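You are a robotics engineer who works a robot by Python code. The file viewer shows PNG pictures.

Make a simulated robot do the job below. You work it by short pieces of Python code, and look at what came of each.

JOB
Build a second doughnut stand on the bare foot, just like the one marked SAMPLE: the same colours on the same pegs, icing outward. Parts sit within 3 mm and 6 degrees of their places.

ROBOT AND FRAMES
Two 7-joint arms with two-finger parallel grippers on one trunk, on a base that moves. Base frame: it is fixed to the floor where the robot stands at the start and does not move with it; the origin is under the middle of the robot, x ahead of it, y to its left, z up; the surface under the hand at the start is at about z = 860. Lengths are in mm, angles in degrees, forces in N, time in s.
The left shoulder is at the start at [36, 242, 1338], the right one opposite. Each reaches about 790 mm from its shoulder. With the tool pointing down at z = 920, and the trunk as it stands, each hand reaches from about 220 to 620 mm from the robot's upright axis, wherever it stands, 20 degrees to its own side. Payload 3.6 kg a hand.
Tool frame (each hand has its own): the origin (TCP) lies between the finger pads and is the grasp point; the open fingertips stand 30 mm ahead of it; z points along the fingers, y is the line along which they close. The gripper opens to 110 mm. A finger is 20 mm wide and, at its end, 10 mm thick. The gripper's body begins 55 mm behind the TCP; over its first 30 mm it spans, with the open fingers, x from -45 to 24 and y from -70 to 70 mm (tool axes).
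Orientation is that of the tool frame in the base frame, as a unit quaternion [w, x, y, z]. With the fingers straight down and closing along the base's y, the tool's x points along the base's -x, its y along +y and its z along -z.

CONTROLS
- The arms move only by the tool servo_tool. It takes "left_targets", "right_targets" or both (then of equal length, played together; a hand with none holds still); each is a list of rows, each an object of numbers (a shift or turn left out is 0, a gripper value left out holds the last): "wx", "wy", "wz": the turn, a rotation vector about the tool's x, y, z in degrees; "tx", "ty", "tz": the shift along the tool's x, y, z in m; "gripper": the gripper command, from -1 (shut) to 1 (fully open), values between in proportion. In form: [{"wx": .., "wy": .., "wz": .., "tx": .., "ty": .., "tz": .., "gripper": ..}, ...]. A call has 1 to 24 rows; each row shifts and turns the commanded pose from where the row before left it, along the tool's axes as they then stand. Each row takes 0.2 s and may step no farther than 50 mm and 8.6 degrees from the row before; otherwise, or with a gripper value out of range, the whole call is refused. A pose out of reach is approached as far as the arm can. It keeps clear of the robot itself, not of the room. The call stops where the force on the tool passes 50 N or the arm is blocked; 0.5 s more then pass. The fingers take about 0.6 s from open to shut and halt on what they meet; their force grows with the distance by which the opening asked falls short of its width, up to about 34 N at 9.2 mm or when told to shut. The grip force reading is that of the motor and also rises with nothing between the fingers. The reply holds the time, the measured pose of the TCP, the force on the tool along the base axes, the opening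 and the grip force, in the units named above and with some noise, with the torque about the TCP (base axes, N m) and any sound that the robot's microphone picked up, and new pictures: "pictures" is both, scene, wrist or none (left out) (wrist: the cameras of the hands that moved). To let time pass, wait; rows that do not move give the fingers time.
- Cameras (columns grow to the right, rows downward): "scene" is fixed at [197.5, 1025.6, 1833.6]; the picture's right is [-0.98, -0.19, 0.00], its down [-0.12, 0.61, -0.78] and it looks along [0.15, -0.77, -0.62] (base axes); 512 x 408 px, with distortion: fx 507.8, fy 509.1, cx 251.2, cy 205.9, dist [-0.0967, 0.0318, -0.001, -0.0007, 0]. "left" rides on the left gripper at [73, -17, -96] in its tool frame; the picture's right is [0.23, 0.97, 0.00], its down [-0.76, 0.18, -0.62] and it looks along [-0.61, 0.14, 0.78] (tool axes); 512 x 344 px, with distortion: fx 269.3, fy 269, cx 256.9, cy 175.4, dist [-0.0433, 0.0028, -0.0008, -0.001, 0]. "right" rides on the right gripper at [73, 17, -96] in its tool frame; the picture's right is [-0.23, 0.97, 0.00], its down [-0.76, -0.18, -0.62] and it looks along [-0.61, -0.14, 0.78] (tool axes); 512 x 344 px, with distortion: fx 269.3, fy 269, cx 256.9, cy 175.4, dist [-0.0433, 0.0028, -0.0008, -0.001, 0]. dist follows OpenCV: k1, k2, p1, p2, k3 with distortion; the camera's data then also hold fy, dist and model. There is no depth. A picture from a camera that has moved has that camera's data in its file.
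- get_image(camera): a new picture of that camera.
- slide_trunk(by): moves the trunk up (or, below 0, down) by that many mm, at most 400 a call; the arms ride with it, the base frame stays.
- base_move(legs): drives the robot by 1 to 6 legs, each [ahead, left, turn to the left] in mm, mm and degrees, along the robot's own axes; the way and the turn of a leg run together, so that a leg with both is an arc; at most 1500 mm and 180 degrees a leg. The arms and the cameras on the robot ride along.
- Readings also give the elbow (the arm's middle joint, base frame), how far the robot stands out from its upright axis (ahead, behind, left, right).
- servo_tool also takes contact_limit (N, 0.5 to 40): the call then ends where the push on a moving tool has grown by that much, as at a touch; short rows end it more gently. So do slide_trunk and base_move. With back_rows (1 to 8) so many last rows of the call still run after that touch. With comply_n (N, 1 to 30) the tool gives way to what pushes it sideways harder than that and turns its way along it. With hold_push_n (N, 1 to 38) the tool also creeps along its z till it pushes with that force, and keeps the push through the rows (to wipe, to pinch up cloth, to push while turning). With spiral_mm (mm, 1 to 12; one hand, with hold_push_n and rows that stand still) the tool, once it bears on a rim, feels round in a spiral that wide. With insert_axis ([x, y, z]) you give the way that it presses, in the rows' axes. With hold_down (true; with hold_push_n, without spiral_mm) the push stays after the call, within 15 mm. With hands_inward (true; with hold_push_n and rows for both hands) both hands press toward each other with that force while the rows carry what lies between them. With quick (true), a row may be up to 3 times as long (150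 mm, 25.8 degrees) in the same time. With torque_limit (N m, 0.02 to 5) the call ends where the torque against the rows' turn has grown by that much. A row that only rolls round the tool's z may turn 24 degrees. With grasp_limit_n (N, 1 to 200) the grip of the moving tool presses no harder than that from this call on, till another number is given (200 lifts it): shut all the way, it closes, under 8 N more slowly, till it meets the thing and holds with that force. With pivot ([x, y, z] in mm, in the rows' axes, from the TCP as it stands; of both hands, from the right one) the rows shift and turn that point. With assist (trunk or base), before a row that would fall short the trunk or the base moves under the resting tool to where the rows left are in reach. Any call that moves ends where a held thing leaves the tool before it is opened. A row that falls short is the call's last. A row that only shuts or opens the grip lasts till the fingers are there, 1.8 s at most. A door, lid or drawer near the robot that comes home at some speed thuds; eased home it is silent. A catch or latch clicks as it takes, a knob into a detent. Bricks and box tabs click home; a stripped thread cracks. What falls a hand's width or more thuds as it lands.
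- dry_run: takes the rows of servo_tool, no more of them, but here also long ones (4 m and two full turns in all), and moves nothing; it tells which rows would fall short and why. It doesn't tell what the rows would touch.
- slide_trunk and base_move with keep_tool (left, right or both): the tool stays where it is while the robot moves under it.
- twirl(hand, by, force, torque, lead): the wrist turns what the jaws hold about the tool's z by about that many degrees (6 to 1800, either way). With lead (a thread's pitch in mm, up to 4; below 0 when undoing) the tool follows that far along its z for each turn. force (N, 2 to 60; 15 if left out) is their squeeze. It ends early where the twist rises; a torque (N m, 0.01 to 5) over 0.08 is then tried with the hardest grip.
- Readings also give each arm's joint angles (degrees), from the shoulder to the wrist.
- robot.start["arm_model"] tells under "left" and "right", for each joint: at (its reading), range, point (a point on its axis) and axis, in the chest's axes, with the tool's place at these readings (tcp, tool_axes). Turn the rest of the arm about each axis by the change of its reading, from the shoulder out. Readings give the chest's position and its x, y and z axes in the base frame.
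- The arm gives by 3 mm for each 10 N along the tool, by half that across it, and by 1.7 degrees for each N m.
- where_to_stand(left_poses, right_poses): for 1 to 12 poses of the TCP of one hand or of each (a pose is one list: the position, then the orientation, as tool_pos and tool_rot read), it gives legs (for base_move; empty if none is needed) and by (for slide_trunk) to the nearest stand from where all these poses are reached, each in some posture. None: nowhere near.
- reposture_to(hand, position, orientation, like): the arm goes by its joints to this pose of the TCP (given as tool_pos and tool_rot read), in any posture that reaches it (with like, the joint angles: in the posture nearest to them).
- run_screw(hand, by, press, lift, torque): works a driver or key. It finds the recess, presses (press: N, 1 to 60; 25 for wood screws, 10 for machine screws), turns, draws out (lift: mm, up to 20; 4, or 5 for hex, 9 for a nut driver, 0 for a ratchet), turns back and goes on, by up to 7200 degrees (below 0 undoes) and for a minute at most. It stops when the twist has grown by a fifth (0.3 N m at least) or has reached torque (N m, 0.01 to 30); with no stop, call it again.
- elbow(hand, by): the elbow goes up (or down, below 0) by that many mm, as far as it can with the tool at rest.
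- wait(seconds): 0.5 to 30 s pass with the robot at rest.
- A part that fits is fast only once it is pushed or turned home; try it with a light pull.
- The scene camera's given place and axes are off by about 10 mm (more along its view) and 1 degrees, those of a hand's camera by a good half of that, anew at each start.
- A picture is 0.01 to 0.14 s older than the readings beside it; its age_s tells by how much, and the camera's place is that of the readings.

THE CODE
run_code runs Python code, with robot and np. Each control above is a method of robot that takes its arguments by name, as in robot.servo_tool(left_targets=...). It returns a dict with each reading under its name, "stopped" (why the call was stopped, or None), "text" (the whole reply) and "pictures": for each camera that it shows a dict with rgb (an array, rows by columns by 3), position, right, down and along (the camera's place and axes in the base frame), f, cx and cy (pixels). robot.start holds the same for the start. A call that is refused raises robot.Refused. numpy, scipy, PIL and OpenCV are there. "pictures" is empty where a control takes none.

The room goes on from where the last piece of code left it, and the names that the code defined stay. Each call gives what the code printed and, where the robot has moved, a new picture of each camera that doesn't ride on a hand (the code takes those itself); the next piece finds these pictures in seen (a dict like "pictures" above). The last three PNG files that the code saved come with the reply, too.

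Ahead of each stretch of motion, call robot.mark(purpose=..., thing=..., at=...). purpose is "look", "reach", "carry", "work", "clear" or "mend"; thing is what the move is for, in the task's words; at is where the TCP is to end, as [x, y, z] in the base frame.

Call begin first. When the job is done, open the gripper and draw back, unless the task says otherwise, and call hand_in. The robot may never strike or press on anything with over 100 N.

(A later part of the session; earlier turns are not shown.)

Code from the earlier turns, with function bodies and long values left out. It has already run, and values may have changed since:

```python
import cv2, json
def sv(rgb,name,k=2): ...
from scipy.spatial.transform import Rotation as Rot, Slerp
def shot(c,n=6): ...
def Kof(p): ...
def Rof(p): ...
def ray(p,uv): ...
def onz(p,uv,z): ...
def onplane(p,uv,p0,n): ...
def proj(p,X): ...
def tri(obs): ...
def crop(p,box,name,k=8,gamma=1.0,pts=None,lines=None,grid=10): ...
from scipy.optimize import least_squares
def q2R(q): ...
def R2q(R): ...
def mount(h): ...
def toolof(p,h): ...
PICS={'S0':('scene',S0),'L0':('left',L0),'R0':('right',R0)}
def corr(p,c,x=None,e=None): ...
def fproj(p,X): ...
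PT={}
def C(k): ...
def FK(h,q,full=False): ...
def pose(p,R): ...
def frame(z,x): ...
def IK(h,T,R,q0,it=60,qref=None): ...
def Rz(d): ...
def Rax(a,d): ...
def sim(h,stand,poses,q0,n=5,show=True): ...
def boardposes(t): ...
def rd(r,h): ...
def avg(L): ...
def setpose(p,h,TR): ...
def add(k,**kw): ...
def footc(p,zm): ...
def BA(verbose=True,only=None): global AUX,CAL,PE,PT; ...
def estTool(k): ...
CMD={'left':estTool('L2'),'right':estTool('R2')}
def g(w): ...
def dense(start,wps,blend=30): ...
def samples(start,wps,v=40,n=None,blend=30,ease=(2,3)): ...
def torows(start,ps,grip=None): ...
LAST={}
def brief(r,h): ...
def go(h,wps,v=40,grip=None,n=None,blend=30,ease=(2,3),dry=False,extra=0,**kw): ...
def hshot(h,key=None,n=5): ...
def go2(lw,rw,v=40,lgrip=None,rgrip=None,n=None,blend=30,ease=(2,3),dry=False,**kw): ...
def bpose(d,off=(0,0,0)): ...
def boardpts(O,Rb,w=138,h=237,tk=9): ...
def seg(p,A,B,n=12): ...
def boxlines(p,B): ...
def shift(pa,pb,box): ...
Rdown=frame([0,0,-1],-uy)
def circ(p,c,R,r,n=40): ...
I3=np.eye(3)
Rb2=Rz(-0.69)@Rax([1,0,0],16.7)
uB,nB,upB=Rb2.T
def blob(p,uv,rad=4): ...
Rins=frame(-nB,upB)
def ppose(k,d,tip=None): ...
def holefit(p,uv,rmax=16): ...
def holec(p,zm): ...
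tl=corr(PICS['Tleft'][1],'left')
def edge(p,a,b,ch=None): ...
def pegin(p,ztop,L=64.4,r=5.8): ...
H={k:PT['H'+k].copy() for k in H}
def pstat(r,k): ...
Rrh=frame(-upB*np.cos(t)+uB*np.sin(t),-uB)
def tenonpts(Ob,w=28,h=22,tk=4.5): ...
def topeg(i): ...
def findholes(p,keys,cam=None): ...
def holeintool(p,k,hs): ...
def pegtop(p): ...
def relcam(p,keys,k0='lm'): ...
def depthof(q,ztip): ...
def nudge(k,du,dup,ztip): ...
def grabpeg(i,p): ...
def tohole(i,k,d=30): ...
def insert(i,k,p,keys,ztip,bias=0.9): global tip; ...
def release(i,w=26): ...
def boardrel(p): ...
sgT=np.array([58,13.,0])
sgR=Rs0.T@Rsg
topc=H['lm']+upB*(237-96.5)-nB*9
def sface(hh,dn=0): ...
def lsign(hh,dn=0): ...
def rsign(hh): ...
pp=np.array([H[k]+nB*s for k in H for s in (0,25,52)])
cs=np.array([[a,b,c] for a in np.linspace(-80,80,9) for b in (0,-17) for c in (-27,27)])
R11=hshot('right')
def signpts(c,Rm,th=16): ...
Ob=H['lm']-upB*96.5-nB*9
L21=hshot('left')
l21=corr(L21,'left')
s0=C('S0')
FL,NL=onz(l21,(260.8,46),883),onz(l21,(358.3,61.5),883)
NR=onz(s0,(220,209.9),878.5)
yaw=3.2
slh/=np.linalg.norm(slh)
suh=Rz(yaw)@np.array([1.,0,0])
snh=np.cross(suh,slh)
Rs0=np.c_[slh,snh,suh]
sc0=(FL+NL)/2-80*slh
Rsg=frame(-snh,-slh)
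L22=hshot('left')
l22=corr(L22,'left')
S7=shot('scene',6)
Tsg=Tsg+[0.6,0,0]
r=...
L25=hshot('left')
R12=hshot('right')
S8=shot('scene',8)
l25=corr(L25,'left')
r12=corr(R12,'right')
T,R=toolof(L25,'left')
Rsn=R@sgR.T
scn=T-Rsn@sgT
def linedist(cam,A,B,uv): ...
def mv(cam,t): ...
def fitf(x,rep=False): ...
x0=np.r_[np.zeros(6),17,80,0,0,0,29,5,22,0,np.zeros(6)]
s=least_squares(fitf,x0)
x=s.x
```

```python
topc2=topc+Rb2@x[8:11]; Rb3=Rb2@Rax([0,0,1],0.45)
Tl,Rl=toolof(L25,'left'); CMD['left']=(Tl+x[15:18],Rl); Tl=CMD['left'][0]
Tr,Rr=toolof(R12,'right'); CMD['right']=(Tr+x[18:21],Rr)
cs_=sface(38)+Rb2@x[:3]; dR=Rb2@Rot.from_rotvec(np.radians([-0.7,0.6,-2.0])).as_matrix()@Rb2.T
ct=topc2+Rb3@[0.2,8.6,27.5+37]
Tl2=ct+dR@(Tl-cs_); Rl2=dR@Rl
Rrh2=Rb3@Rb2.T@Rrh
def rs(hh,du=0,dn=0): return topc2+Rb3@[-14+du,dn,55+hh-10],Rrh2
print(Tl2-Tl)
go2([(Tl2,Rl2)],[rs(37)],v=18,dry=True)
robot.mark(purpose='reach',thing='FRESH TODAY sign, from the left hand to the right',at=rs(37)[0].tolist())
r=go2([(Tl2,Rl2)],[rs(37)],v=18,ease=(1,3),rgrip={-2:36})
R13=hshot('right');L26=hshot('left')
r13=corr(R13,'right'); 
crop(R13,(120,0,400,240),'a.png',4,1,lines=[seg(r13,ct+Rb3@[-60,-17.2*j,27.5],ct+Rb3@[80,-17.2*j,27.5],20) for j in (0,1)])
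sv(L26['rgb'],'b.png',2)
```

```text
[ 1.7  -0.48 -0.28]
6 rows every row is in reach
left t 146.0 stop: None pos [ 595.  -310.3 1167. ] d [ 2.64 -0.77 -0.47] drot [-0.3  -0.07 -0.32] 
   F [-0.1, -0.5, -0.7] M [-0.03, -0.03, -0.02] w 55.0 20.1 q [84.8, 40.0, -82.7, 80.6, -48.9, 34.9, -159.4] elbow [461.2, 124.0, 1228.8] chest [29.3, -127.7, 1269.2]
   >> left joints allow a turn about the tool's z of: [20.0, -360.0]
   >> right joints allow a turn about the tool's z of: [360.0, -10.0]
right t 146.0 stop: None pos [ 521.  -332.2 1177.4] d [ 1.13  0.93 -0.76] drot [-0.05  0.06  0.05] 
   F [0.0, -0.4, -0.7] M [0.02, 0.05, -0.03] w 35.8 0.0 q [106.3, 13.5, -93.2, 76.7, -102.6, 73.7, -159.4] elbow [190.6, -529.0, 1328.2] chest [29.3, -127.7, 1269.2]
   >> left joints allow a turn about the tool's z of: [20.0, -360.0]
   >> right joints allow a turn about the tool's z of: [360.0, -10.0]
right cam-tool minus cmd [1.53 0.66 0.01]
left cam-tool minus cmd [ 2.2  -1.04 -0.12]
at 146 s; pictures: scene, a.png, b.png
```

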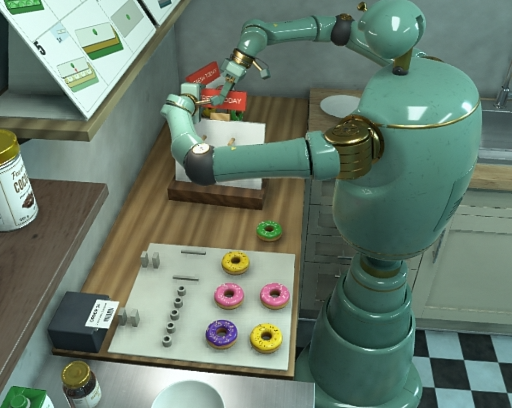

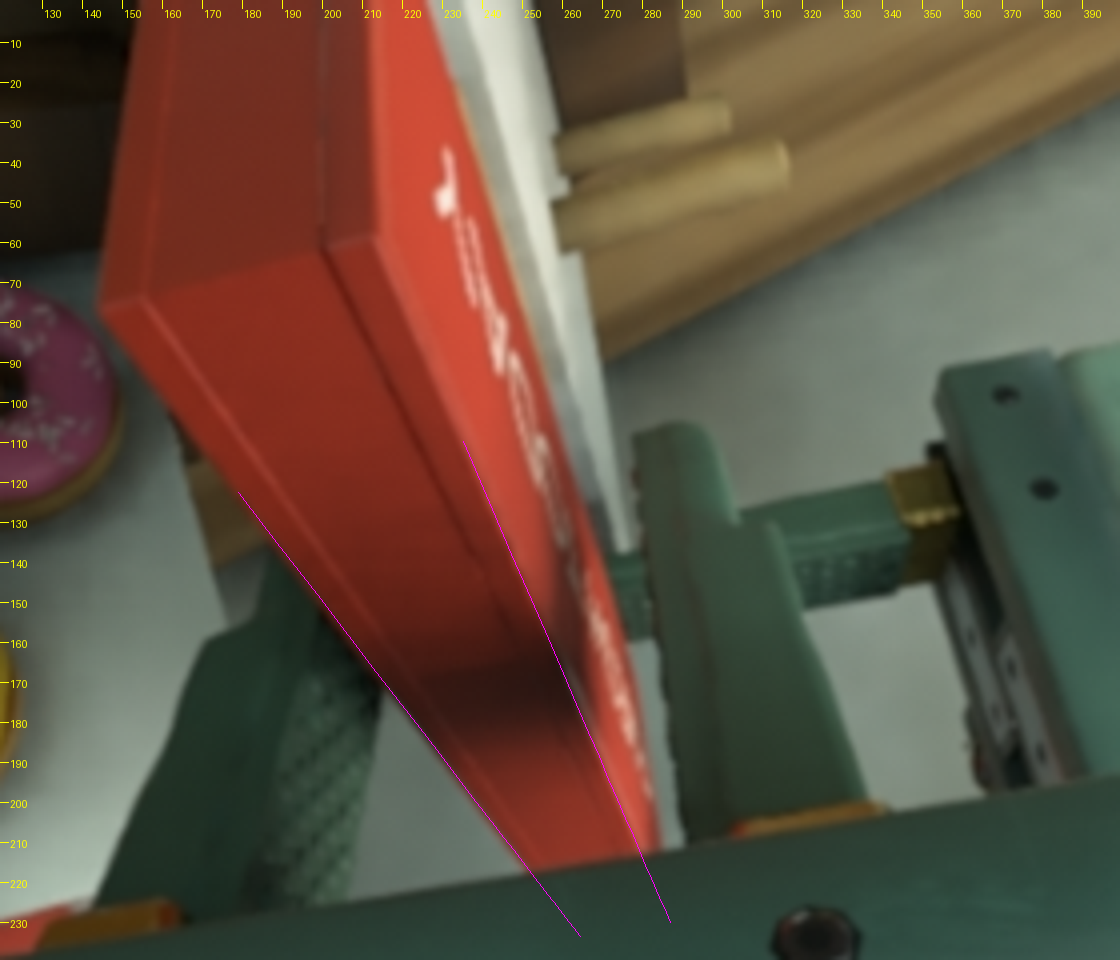

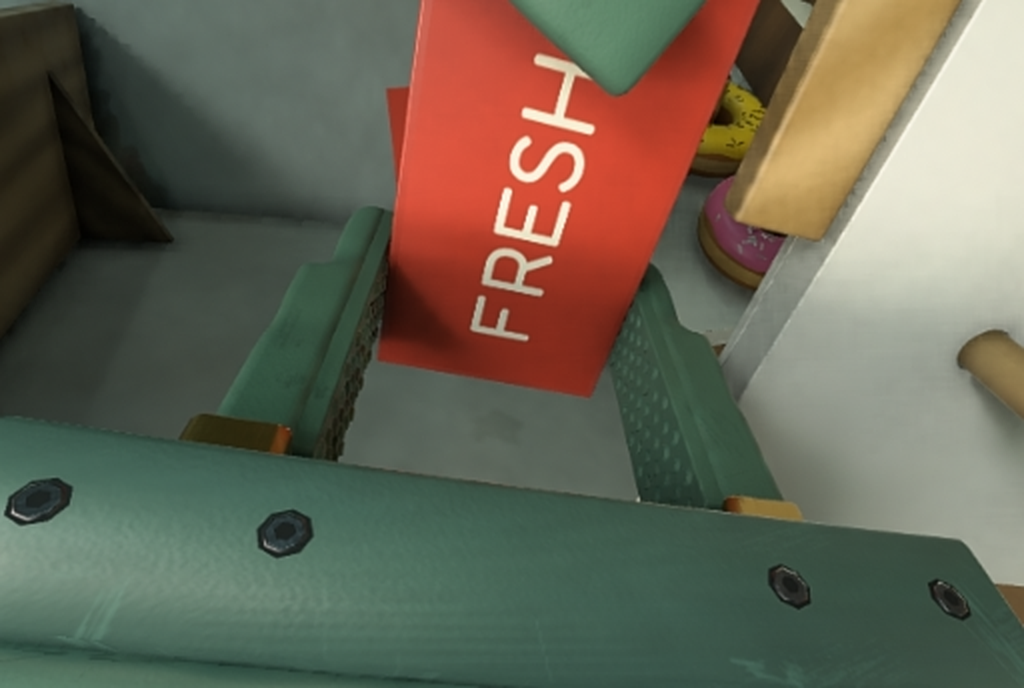

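```python
r=robot.servo_tool(right_targets=[{'gripper':-1}],grasp_limit_n=22); LAST['r']=r; brief(r,'right')
assert 14<r['right_gripper_width']<19.5
robot.mark(purpose='clear',thing='FRESH TODAY sign, left hand',at=(Tl2+nB*70).tolist())
r=robot.servo_tool(left_targets=[{'gripper':g(72)}]); LAST['r']=r
r=go('left',[(Tl2+nB*70,Rl2)],v=26,ease=(1,1))
R14=hshot('right');L27=hshot('left');S9=shot('scene',10); brief(r,'right')
crop(R14,(120,0,400,240),'a.png',4,1)
crop(L27,(160,0,400,170),'b.png',6,1)
crop(S9,(185,75,270,135),'c.png',14,0.9,grid=5)
```

```text
right t 147.4 stop: None pos [ 519.8 -333.6 1179. ] d [-0.07 -0.47  0.84] drot [-0.02  0.19 -0.04] 
   F [1.1, -0.3, -0.5] M [-0.08, 0.0, 0.04] w 17.8 20.0 q [106.2, 13.6, -93.1, 76.5, -102.3, 73.8, -159.8] elbow [192.3, -530.3, 1328.4] chest [29.2, -127.7, 1269.2]
   >> left_mean force: [-0.41, 0.02, -0.47]
   >> right_mean force: [0.48, -0.01, 0.42]
   >> right joints allow a turn about the tool's z of: [360.0, -10.0]
left t 150.0 stop: None pos [ 593.8 -240.7 1188.5] d [0.64 1.79 0.92] drot [-0.14  0.08 -0.29] 
   F [0.2, 0.6, -0.6] M [0.01, -0.01, -0.01] w 71.6 0.0 q [84.9, 51.4, -80.2, 88.7, -48.9, 39.9, -160.4] elbow [449.0, 180.2, 1236.6] chest [29.2, -127.7, 1269.2]
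   >> left joints allow a turn about the tool's z of: [20.0, -360.0]
right cam-tool minus cmd [0.76 0.77 0.12]
left cam-tool minus cmd [2.89 2.04 1.32]
right t 150.0 stop: None pos [ 520.4 -332.5 1177.4] d [ 0.53  0.63 -0.76] drot [ 0.23  0.42 -0.07] 
   F [0.7, -0.2, 0.2] M [0.0, -0.03, 0.0] w 17.8 19.4 q [106.1, 13.6, -93.1, 76.5, -102.3, 73.7, -159.7] elbow [188.7, -530.0, 1328.4] chest [29.2, -127.7, 1269.2]
   >> left joints allow a turn about the tool's z of: [20.0, -360.0]
at 150 s; pictures: scene, a.png, b.png, c.png
```

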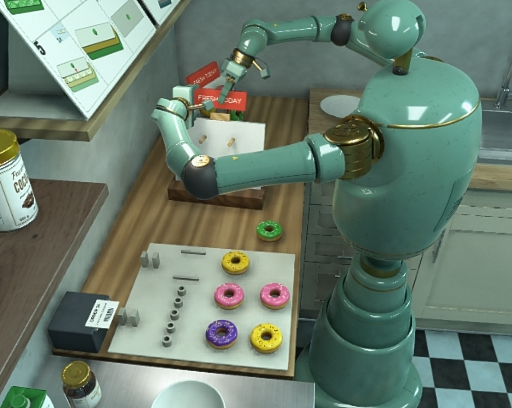

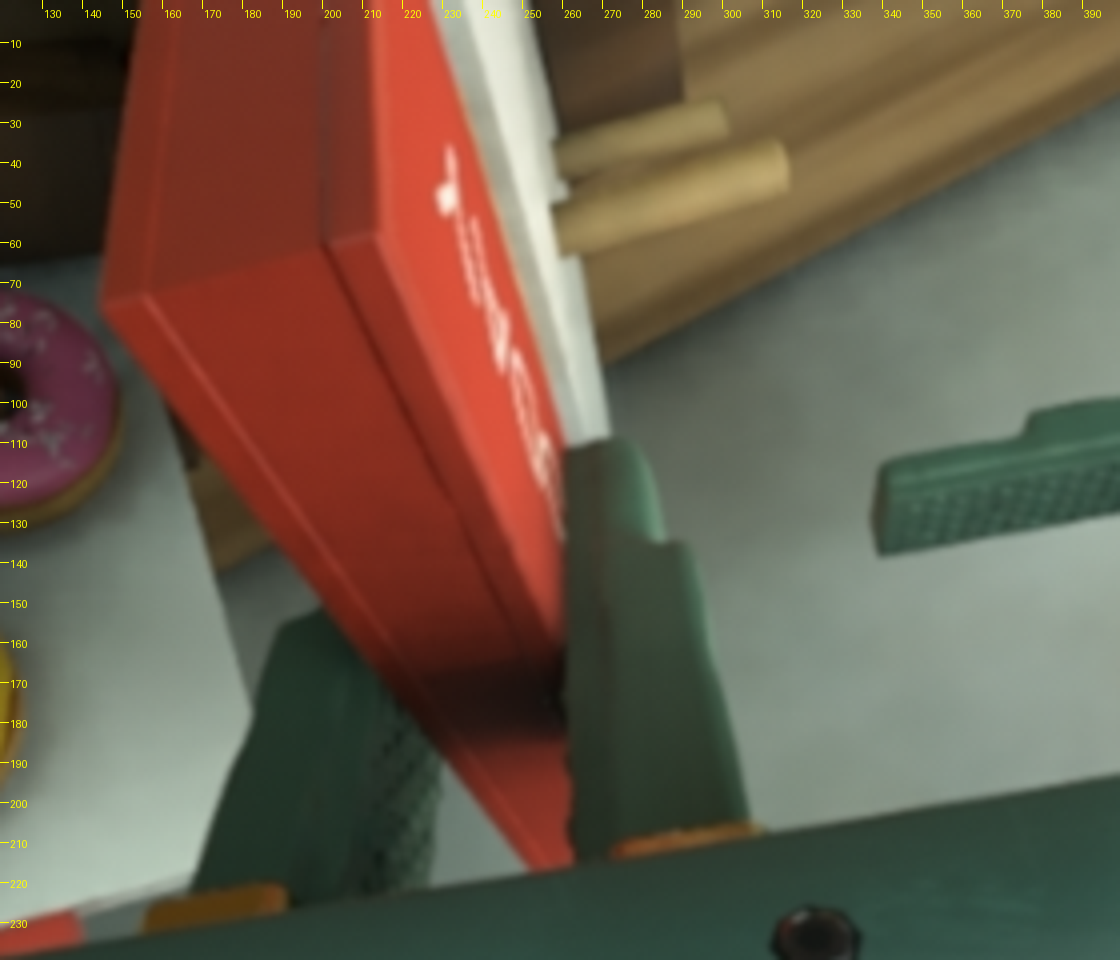

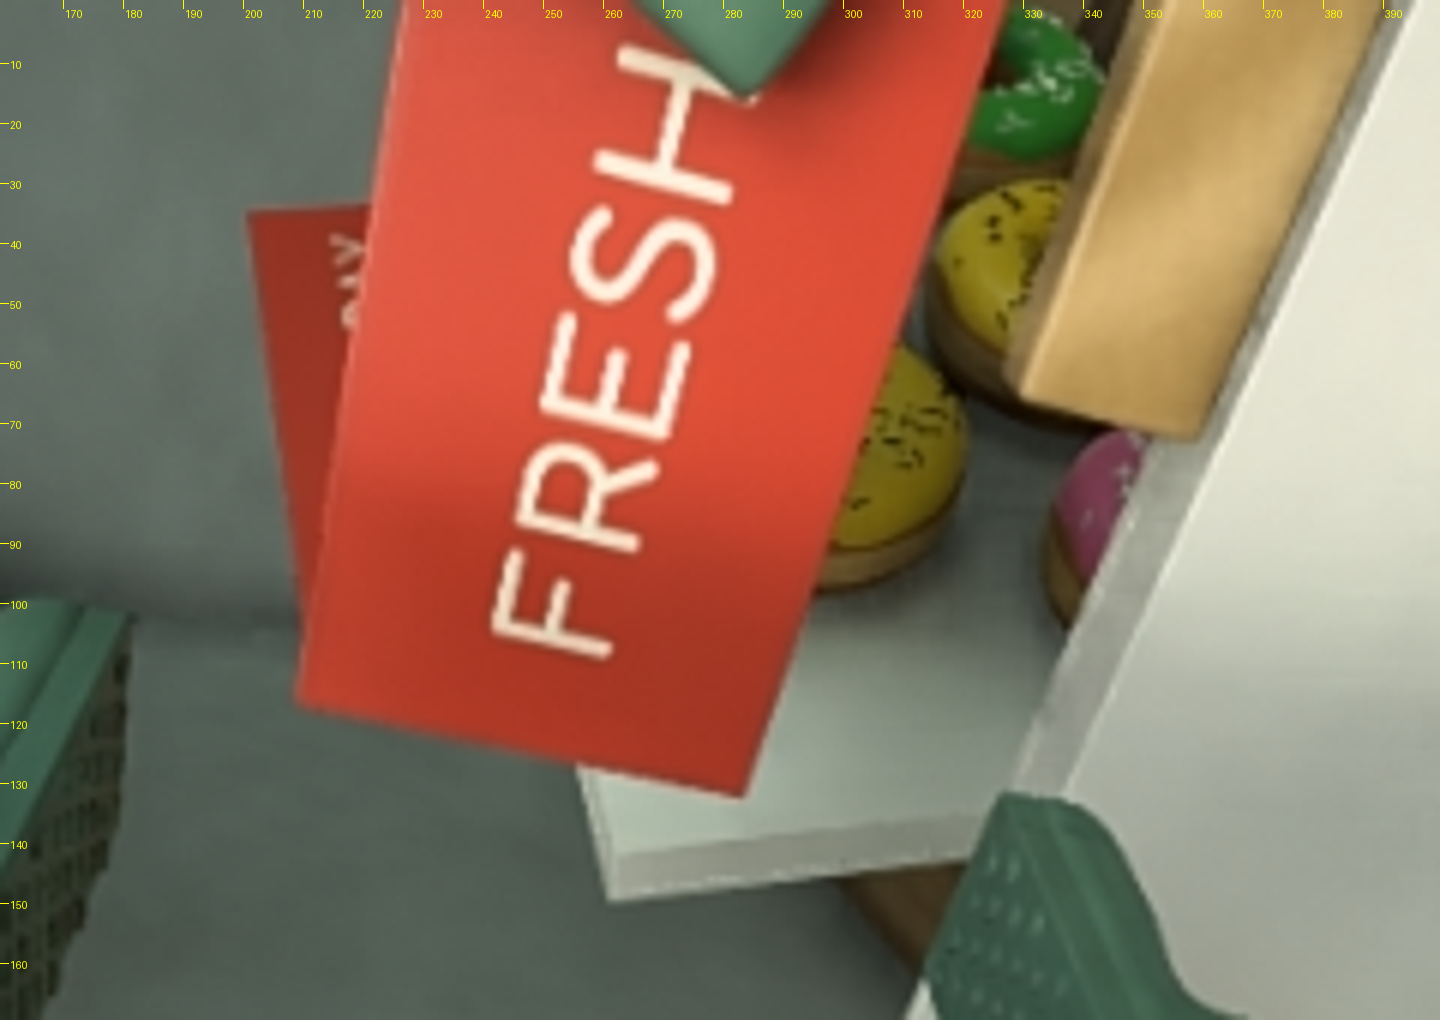

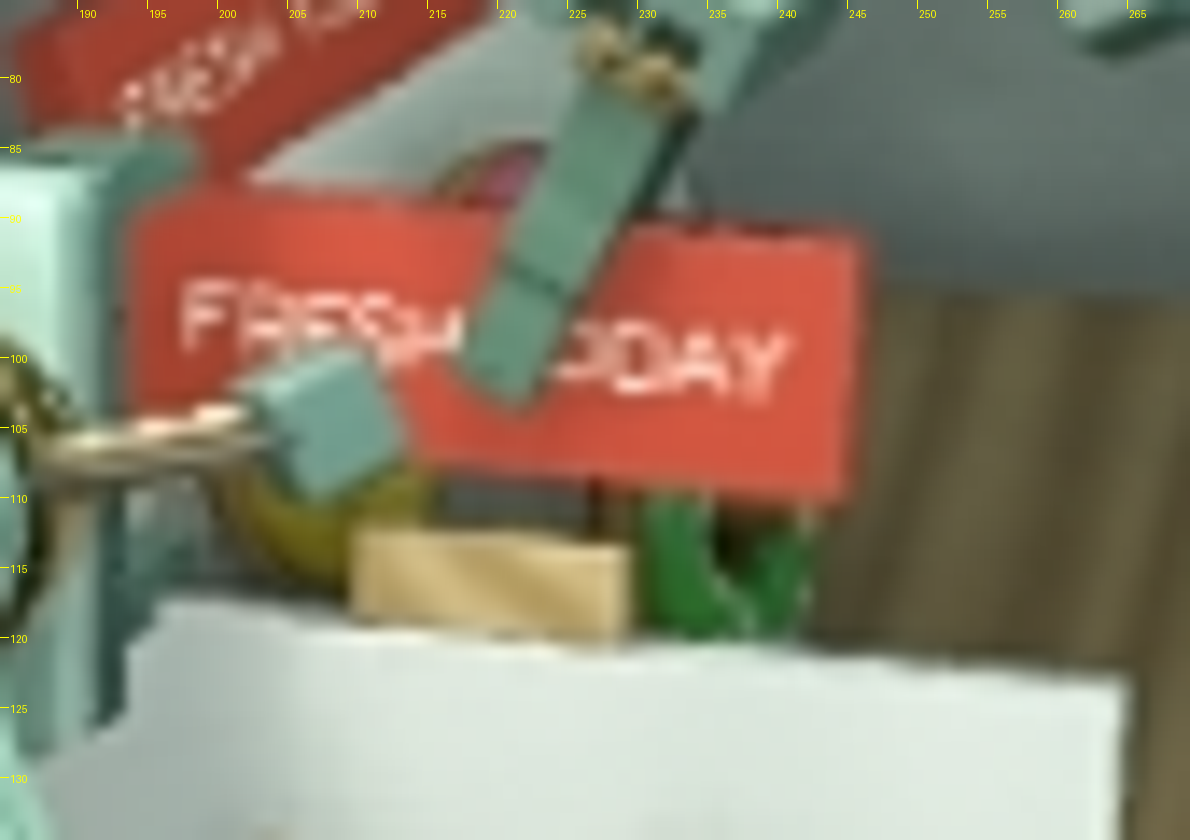

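```python
l27=corr(L27,'left'); r14=corr(R14,'right'); n3=Rb3[:,1]
rel=lambda cam,uv,n:Rb3.T@(onplane(cam,uv,topc2+n3*n,n3)-topc2)
for nm,uv,n in (('sign top',(208.7,117.2),9),('sign bot',(283.7,132.7),9),('sign edge',(327.8,-.5),9),('ten top',(329.3,65.7),5),('ten bot',(359.5,73.7),5),('bd',(395.8,-.5),9),('bd',(336.3,132.3),9)): print(nm,rel(l27,uv,n))
u3=Rb3[:,2]; relz=lambda cam,uv,h:Rb3.T@(onplane(cam,uv,topc2+u3*h,u3)-topc2)
for v in (2,50,100):
    e=edge(R14,(222+0.31*v,v),(231+0.31*v,v)); print('sign edge',e,relz(r14,e,37))
print('scene',rel(s0,(244.9,108.5),9),rel(s0,(229.3,117),5),rel(s0,(209.7,115.5),5),rel(s0,(264.7,125),9))
crop(R14,(215,0,295,115),'a.png',9,1.6,lines=[seg(r14,topc2+Rb3@[-40,9,0],topc2+Rb3@[130,9,0]),seg(r14,topc2+Rb3@[-30,5,0],topc2+Rb3@[30,5,0])],grid=5)
```

```text
sign top [81.37  9.   92.36]
sign bot [80.98  9.   37.22]
sign edge [-5.07  9.   37.07]
ten top [29.32  5.   21.33]
ten bot [29.23  5.   -0.29]
bd [-14.91   9.    -0.66]
bd [71.66  9.   -0.59]
sign edge [227.37   2.  ] [-59.55   8.87  37.  ]
sign edge [242.35  50.  ] [-36.93   8.93  37.  ]
sign edge [257.85 100.  ] [-2.68  9.   37.  ]
scene [-78.55   9.    41.72] [-31.21   5.    10.96] [30.03  5.   10.12] [-141.56    9.     -2.52]
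at 150 s; pictures: a.png
```

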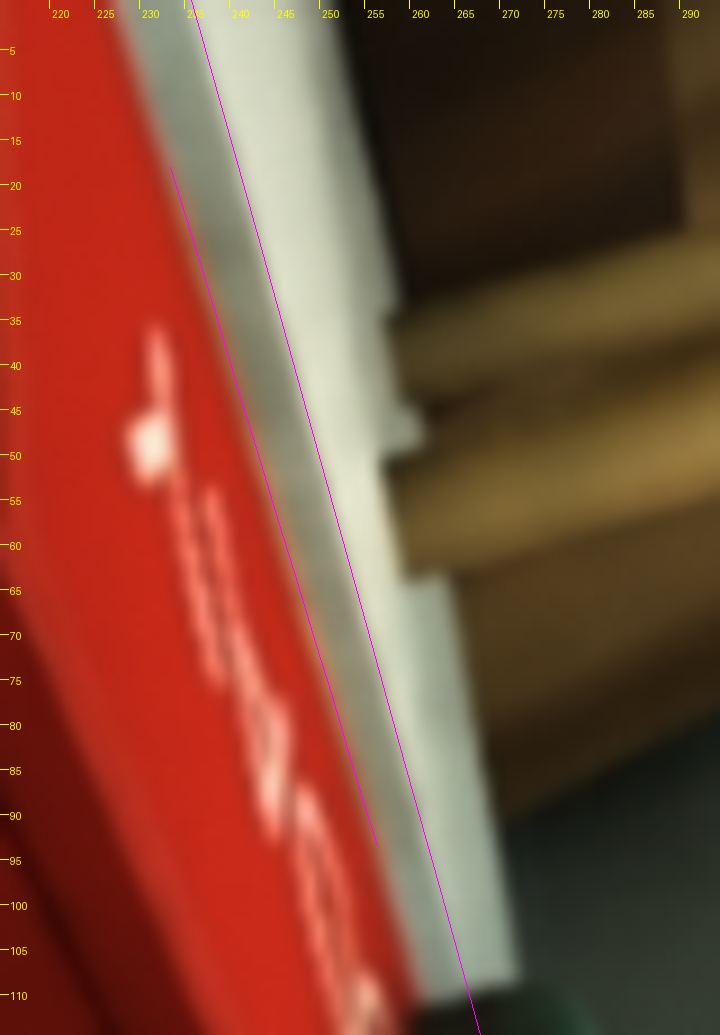

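```python
robot.mark(purpose='carry',thing='FRESH TODAY sign onto the tenon',at=rs(0,-1.8,0.3)[0].tolist())
r=go('right',[rs(28,-1.8,0.3),rs(-7,-1.8,0.3)],v=4.5,ease=(0,0),blend=3,contact_limit=8)
print('height',Rb3.T@(rd(r,'right')[0]-rs(0)[0]),'F',Rb3.T@r['right_wrist_force'])
L28=hshot('left');R15=hshot('right')
crop(L28,(160,0,420,190),'a.png',5,1);crop(R15,(120,0,400,240),'b.png',3,1)
```

```text
right t 152.8 stop: stopped in row 10 (right hand): the force on the tool changed by as much as was asked; the commanded pose now lies on the row's line, as far along as the tool got pos [ 518.5 -322.5 1143.4] d [ 0.27 -2.31  7.31] drot [ 0.09  0.3  -0.  ] 
   F [0.7, -0.7, -0.2] M [-0.04, -0.06, 0.01] w 17.8 19.4 q [102.9, 13.1, -94.5, 78.7, -105.0, 69.9, -155.4] elbow [192.7, -528.0, 1310.3] chest [29.1, -127.8, 1269.2]
   >> right joints allow a turn about the tool's z of: [350.0, -10.0]
   >> stopped in row 10 (right hand): the force on the tool changed by as much as was asked; the commanded pose now lies on the row's line, as far along as the tool got
height [-1.5   0.19  0.66] F [ 0.7  -0.73  0.01]
left cam-tool minus cmd [2.8  1.94 1.31]
right cam-tool minus cmd [ 1.47  0.63 -1.08]
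at 153 s; pictures: scene, a.png, b.png
```

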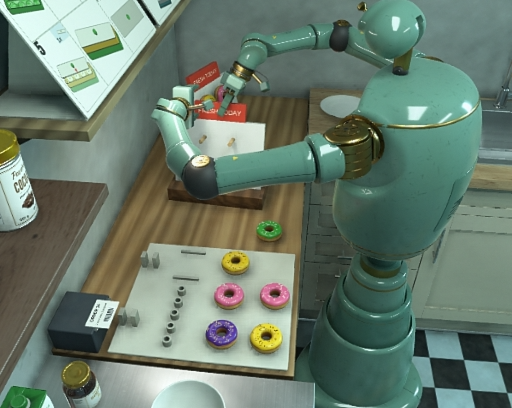

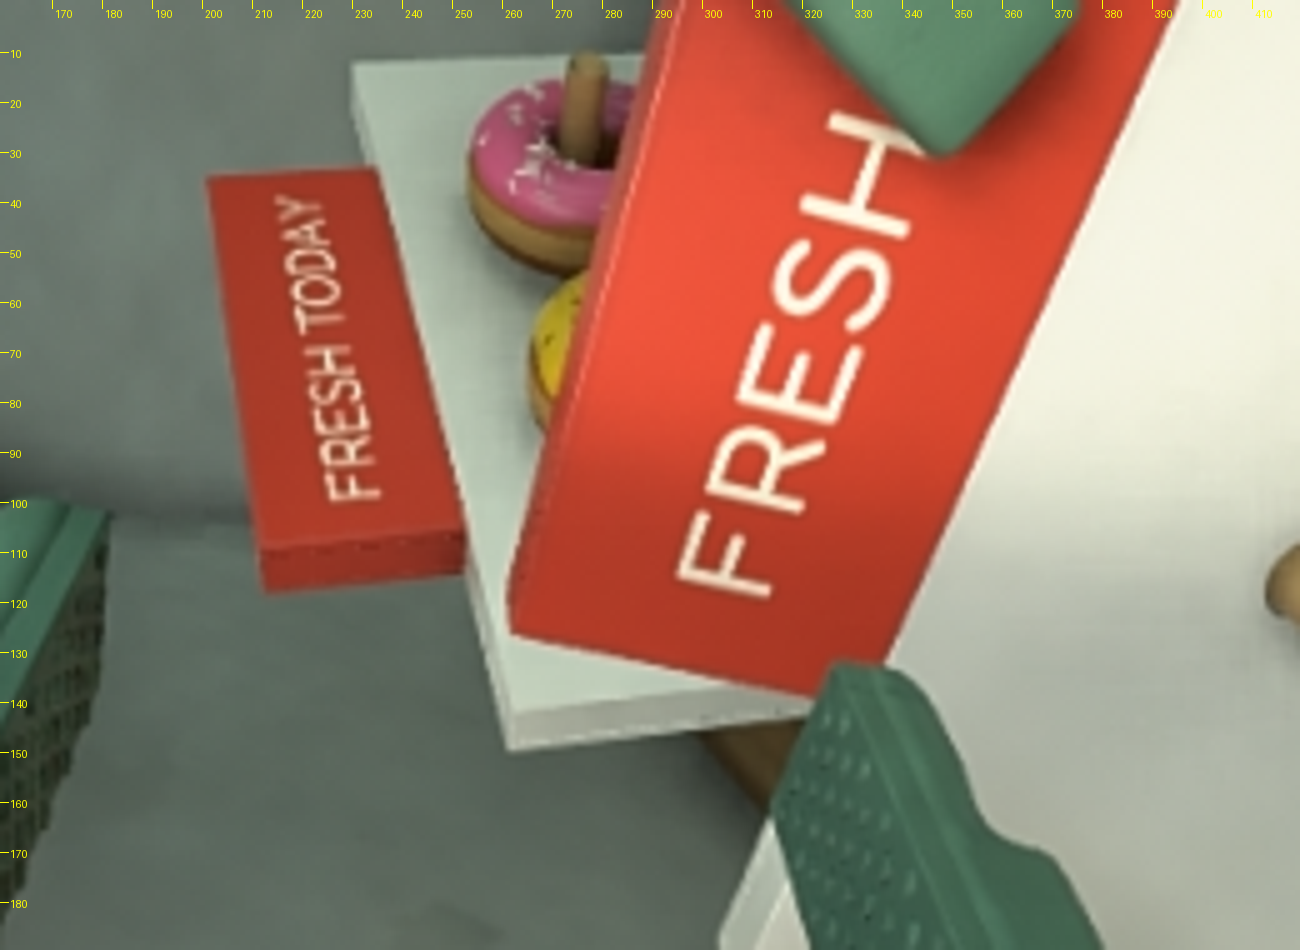

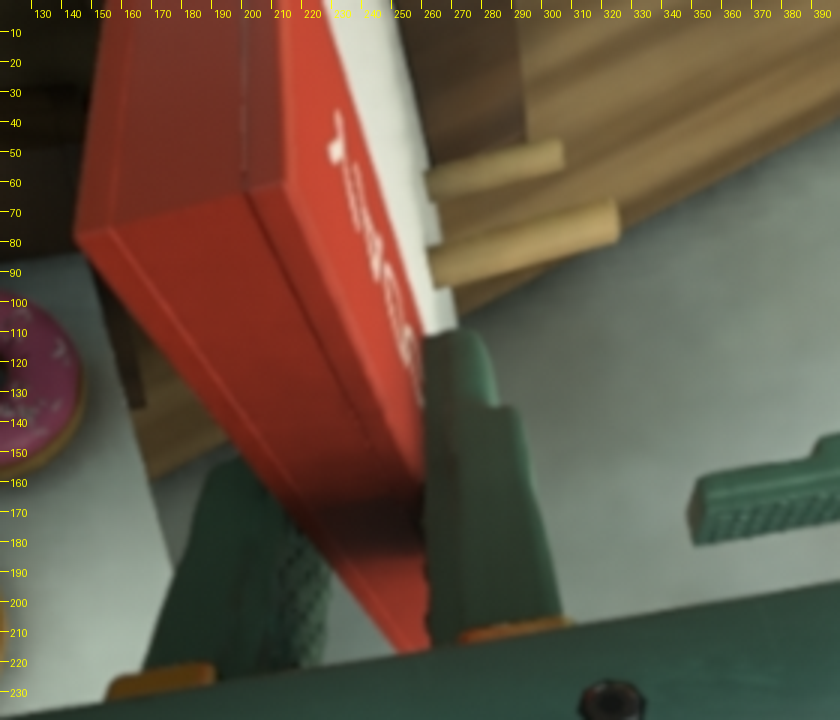

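```python
def rays(cam,uv):
    x=cv2.undistortPointsIter(np.array(uv,float).reshape(-1,1,2),Kof(cam),np.array(cam['dist']),None,None,(3,50,1e-9))[:,0]
    d=np.c_[x,np.ones(len(x))]@Rof(cam); return d/np.linalg.norm(d,axis=1)[:,None]
def tordist(cam,d,c,Rm,Rmaj):
    th=np.linspace(0,2*np.pi,360,endpoint=False); ring=c+np.outer(np.cos(th),Rm[:,0])*Rmaj+np.outer(np.sin(th),Rm[:,1])*Rmaj-cam['position']
    a=d@ring.T; return np.sqrt(np.maximum((ring**2).sum(1)[None]-a*a,0)).min(1)
def outline(p,cam,c,Rm=np.eye(3),Rmaj=25,rmin=14,n=60,win=5):
    uv0=fproj(cam,c)[0]; pts=[]; rgb=p['rgb']
    for a in np.linspace(0,2*np.pi,n,endpoint=False):
        dd=np.array([np.cos(a),np.sin(a)]); rr=np.arange(2,150,1.0); P_=uv0+rr[:,None]*dd
        ins=np.where(tordist(cam,rays(cam,P_),c,Rm,Rmaj)<rmin)[0]
        if len(ins)==0: continue
        e=P_[ins[-1]]; A,B=e-dd*win,e+dd*win
        if min(A.min(),B.min())<1 or max(A[0],B[0])>510 or max(A[1],B[1])>rgb.shape[0]-2: continue
        pts.append(edge(p,A,B) if win>0 else e)
    return np.array(pts)
DN={}
for nm,pk in (('dY1',['L0','L1','L2','L3']),('dP1',['L0','L3','L10']),('dP2',['L0','L3']),('dY2',['L0','L3']),('dG',['L0','L1','L2'])):
    zb=861.6 if nm=='dG' else 865.7; xx=np.r_[PT[nm][:2],zb+14,25,14]
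    for it in range(2):
        data=[(C(k),rays(C(k),outline(PICS[k][1],C(k),xx[:3],I3,xx[3],xx[4],n=36,win=4-it))) for k in pk]
        s=least_squares(lambda x:np.r_[np.concatenate([tordist(cam,d,x[:3],I3,x[3])-x[4] for cam,d in data]),(x[2]-x[4]-zb)*2],xx,loss='cauchy',f_scale=0.7); xx=s.x
    DN[nm]=np.r_[xx[:2],zb]; print(nm,xx,np.median(abs(s.fun)))
def dpose(k,d,roll,dup=-3,du=0): 
    R=Rax(nB,roll)@Rins; return H[k]+nB*d+upB*dup+uB*du-R@dbase,R
dbase=np.array([0,0,34.3])
for nm,k,roll,yaw in (('dY1','lm',0,0),('dY2','ul',0,0),('dP1','ll',-55,0),('dP2','ur',-55,0),('dG','lr',55,0)):
    print(nm); go('left',[(CMD['left'][0]+nB*40,CMD['left'][1]),(DN[nm]+[0,0,100],Rz(yaw)@Rdown),(DN[nm]+[0,0,34],Rz(yaw)@Rdown)],dry=True)
```

```text
dY1 [411.84  73.19 883.87  19.35  18.14] 1.0395174542248817
dP1 [403.2  193.22 881.79  19.97  18.15] 0.5145170537368742
dP2 [289.04 172.72 881.22  20.87  17.56] 0.3927285446706925
dY2 [290.49 306.37 881.02  20.39  17.62] 0.7063489387785999
dG [342.5  -80.77 876.51  22.47  14.93] 0.37797071225963563
dY1
20 rows
every row is in reach
dY2
22 rows
every row is in reach
dP1
20 rows
every row is in reach
dP2
20 rows
left hand would fall short: row 10, 11, 12, 13 (row 10: joint 4 at its end (1 is at the shoulder); short by 13.0 mm and 3.0 degrees; another posture of the arm reaches the last pose; with assist the robot looks for a place from which the rows are in reach)
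dG
20 rows
every row is in reach
at 153 s; pictures: scene
```

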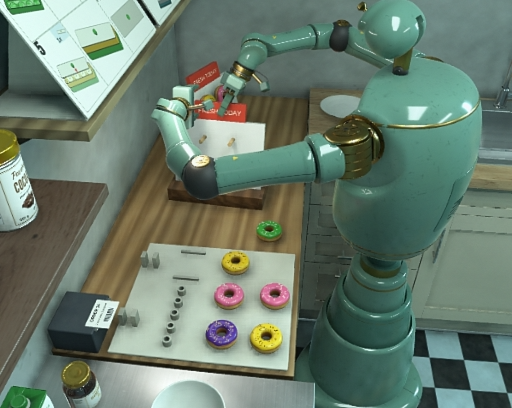

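```python
for j in H: H[j]=H[j]+Rb2@[0.6,-0.5,0.3]
for j in H: H[j]=H['lm']+Rb3@Rb2.T@(H[j]-H['lm'])
Rb2old=Rb2.copy(); Rb2=Rb3.copy(); uB,nB,upB=Rb2.T; Rins=frame(-nB,upB)
Tr,Rr=CMD['right']; Trest=Tr-uB*192+upB*15-nB*4
robot.mark(purpose='clear',thing='FRESH TODAY sign, right hand',at=Trest.tolist())
r=robot.servo_tool(right_targets=[{'gripper':g(50)}]); LAST['r']=r
CMD['left']=toolof(L27,'left')
Tl,Rl=CMD['left']
def Tpick(nm,h=34.5): return DN[nm]+[0,0,h]
robot.mark(purpose='reach',thing='yellow doughnut for the lower middle peg',at=Tpick('dY1').tolist())
sl_=Slerp([0,1],Rot.from_matrix([Rl,Rdown]))
r=go2([([520,-100,1130],sl_(0.4).as_matrix()),(Tpick('dY1',125)+[5,-8,0],Rdown),(Tpick('dY1',88),Rdown)],[(Trest,Rrh2)],v=38,blend=50,ease=(2,4),lgrip={3:96})
Lp=hshot('left');R16=hshot('right'); lp=corr(Lp,'left')
crop(Lp,(120,0,400,220),'a.png',4.5,1,lines=[circ(lp,DN['dY1']+[0,0,15],I3,37.7),circ(lp,DN['dY1']+[0,0,15],I3,11)])
sv(R16['rgb'],'b.png',2.5)
```

```text
left t 158.4 stop: None pos [412.1  71.1 953.3] d [ 0.26 -2.09 -0.4 ] drot [-0.4  -0.09 -0.26] 
   F [0.3, -0.6, -0.3] M [-0.01, -0.03, -0.03] w 95.6 0.1 q [104.1, 84.1, -129.1, 134.8, -134.4, 80.7, -28.4] elbow [347.1, 326.6, 1254.9] chest [29.7, -127.3, 1268.4]
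   >> left joints allow a turn about the tool's z of: [140.0, -200.0]
   >> right joints allow a turn about the tool's z of: [340.0, -50.0]
right t 158.4 stop: None pos [ 325.8 -329.2 1154.6] d [-0.64  0.57 -1.58] drot [-0.    0.1  -0.17] 
   F [0.1, -0.7, -0.3] M [-0.01, -0.02, 0.04] w 49.5 0.0 q [109.3, 38.8, -94.4, 129.1, -115.6, 72.6, -128.3] elbow [88.6, -621.6, 1328.8] chest [29.7, -127.3, 1268.4]
   >> left joints allow a turn about the tool's z of: [140.0, -200.0]
   >> right joints allow a turn about the tool's z of: [340.0, -50.0]
left cam-tool minus cmd [ 0.31 -1.22 -0.73]
right cam-tool minus cmd [ 0.03  0.76 -2.88]
at 158 s; pictures: scene, a.png, b.png
```

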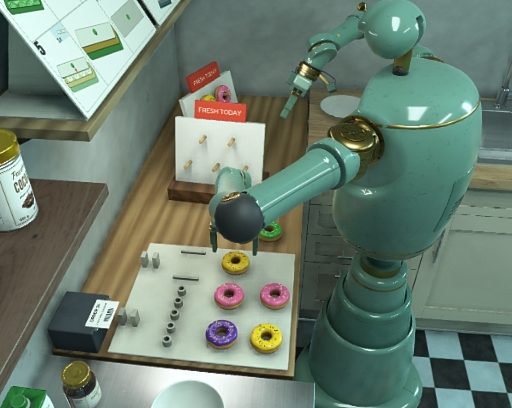

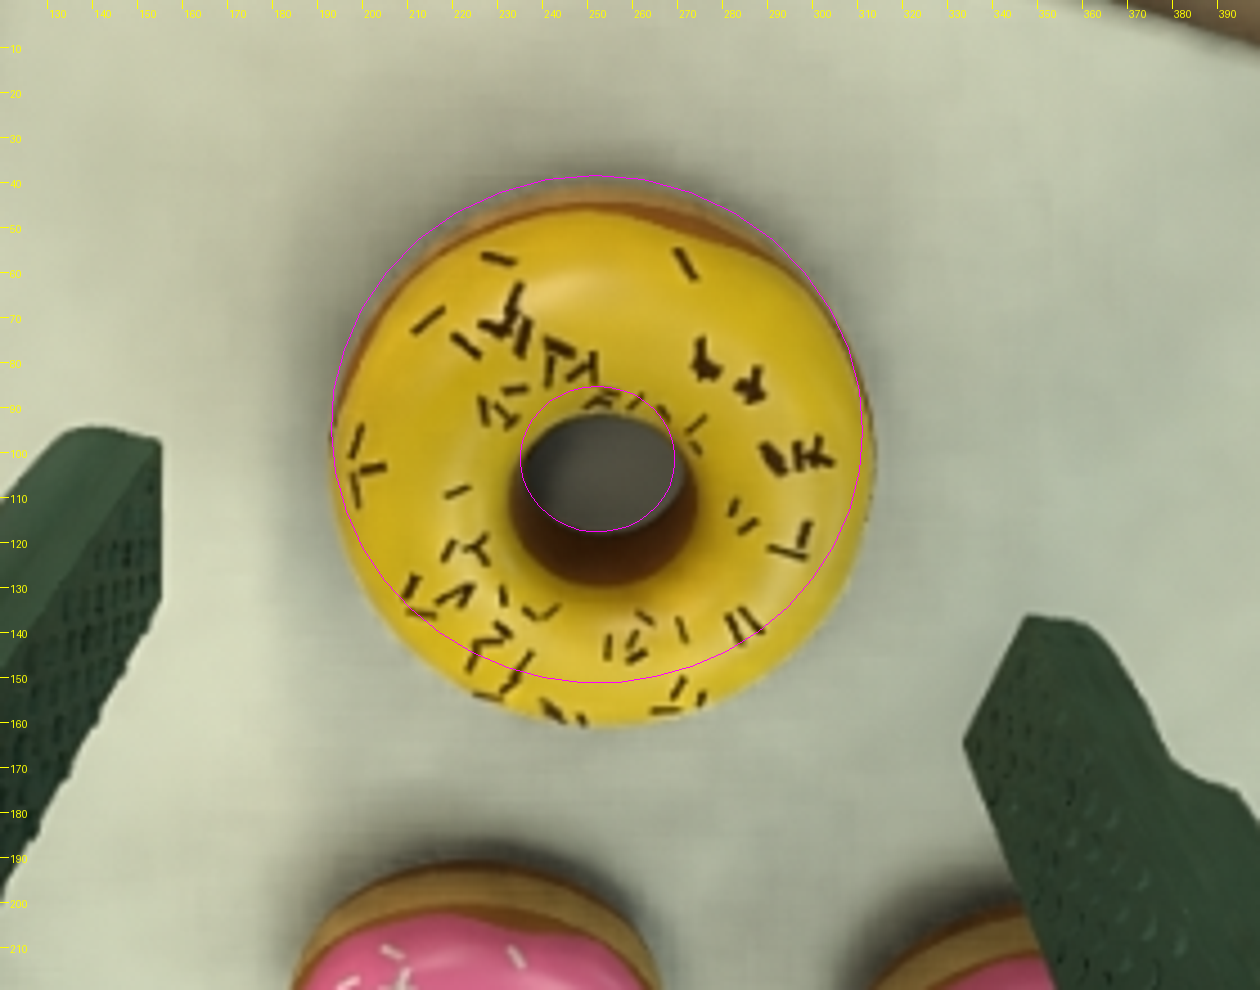

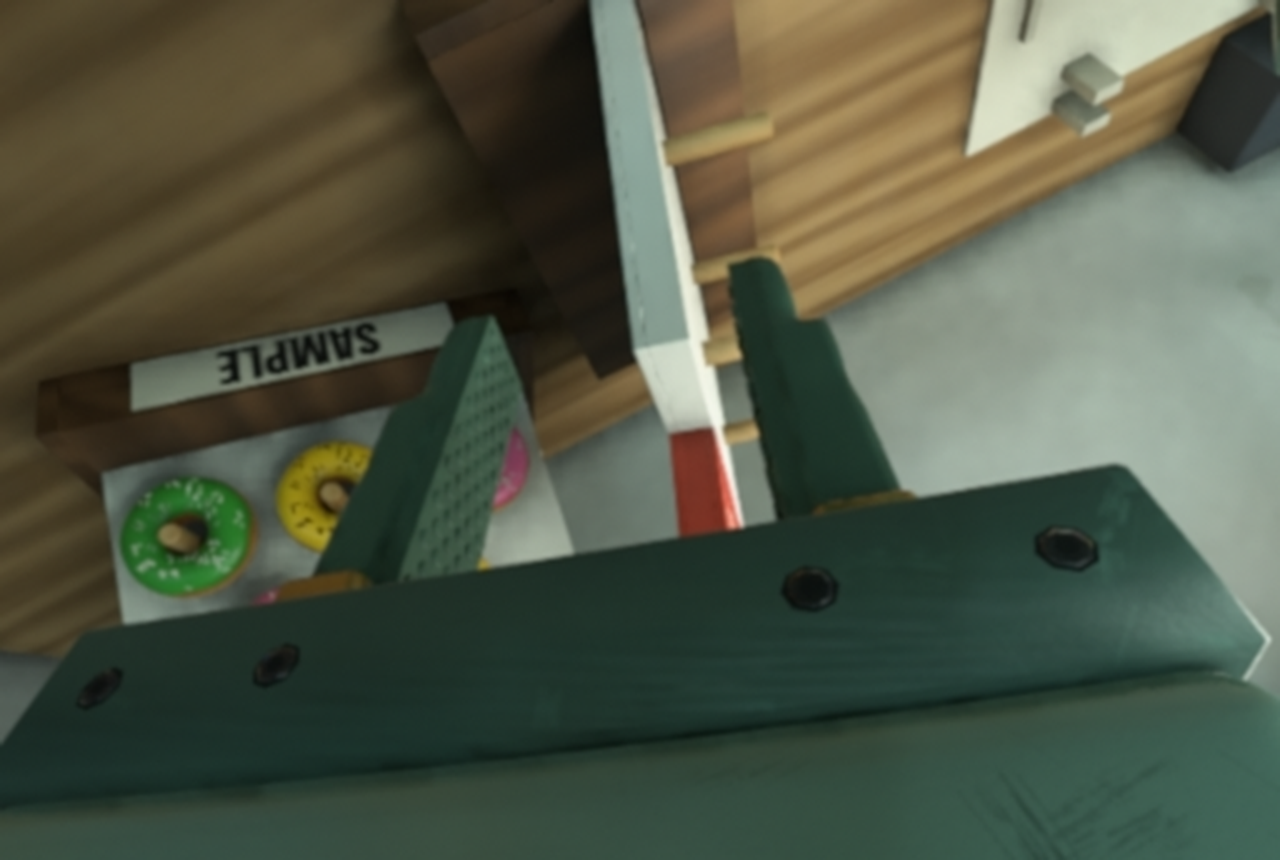

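```python
def sat_outline(p,cam,c,Rm=I3,win=9,n=72,green=False):
    q=dict(p); rgb=p['rgb']; s_=(rgb.max(2)-rgb.min(2))/(rgb.max(2)+8)*255
    q['rgb']=np.dstack([s_,s_,s_]) if not green else rgb
    return outline(q,cam,c,Rm,22.3,15.5,n=n,win=win)
def locate(nm,p,show=None):
    cam=corr(p,'left'); c=DN[nm]+[0,0,15.5]
    for win in (10,5):
        pts=sat_outline(p,cam,c,win=win,green=(nm=='dG')); d=rays(cam,pts)
        s=least_squares(lambda x:tordist(cam,d,np.r_[x[:2],c[2]],I3,x[2])-15.5,np.r_[c[:2],22.3],loss='cauchy',f_scale=0.6); c=np.r_[s.x[:2],c[2]]
    print('  ',nm,'shift',c[:2]-DN[nm][:2],'R',s.x[2]+15.5,'inl',(abs(s.fun)<1).sum(),len(pts))
    if show: crop(p,(120,0,400,220),show,4,1,pts=pts,lines=[circ(cam,c,I3,11.5)])
    return c-[0,0,15.5],(abs(s.fun)<1).mean()
def pickd(nm,p,c,Rp):
    CMD['left']=avg([toolof(p,'left'),toolof(p,'left'),toolof(p,'left'),CMD['left']])
    Tg=c+[0,0,34.5]
    r=go('left',[(Tg+[0,0,36],Rp),(Tg,Rp)],v=22,ease=(1,2),grip={-2:90})
    assert not r['stopped'] and r['left_wrist_force'][2]<3
    r=robot.servo_tool(left_targets=[{'gripper':-1}],grasp_limit_n=6); LAST['r']=r; brief(r,'left')
    return r,hshot('left')
c,ok=locate('dY1',Lp,'a.png'); print(onz(lp,(253.5,104.5),881.2))
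assert ok>0.6 and np.linalg.norm(c-DN['dY1'])<6
r,Lg=pickd('dY1',Lp,c,Rdown)
crop(Lg,(120,20,400,250),'b.png',4,1,lines=[circ(tl,[0,0,19],I3,11.5)])
```

```text
dY1 shift [-1.84  3.37] R 38.63746989853843 inl 67 72
[410.74  74.34 881.2 ]
left t 159.7 stop: None pos [410.7  74.9 900.5] d [ 0.71 -1.66  0.3 ] drot [0.16 0.01 0.22] 
   F [0.8, 0.2, -0.3] M [-0.01, 0.01, -0.03] w 89.7 0.0 q [87.3, 79.9, -122.4, 129.2, -138.8, 72.2, -22.3] elbow [359.7, 317.7, 1241.7] chest [30.0, -127.6, 1269.0]
   >> left joints allow a turn about the tool's z of: [150.0, -200.0]
left t 161.5 stop: None pos [412.1  74.5 901.3] d [ 2.11 -2.06  1.1 ] drot [0.08 0.08 0.22] 
   F [-0.1, -0.1, 0.2] M [-0.01, 0.0, -0.03] w 75.8 6.5 q [87.2, 79.7, -122.4, 129.0, -138.7, 72.0, -22.1] elbow [359.2, 315.4, 1242.1] chest [29.9, -127.5, 1269.0]
   >> left_mean force: [-0.06, 0.07, 0.25]
   >> right_mean force: [-0.21, -0.03, 0.1]
   >> left joints allow a turn about the tool's z of: [150.0, -200.0]
left cam-tool minus cmd [ 0.87 -0.59 -0.36]
at 162 s; pictures: scene, a.png, b.png
```

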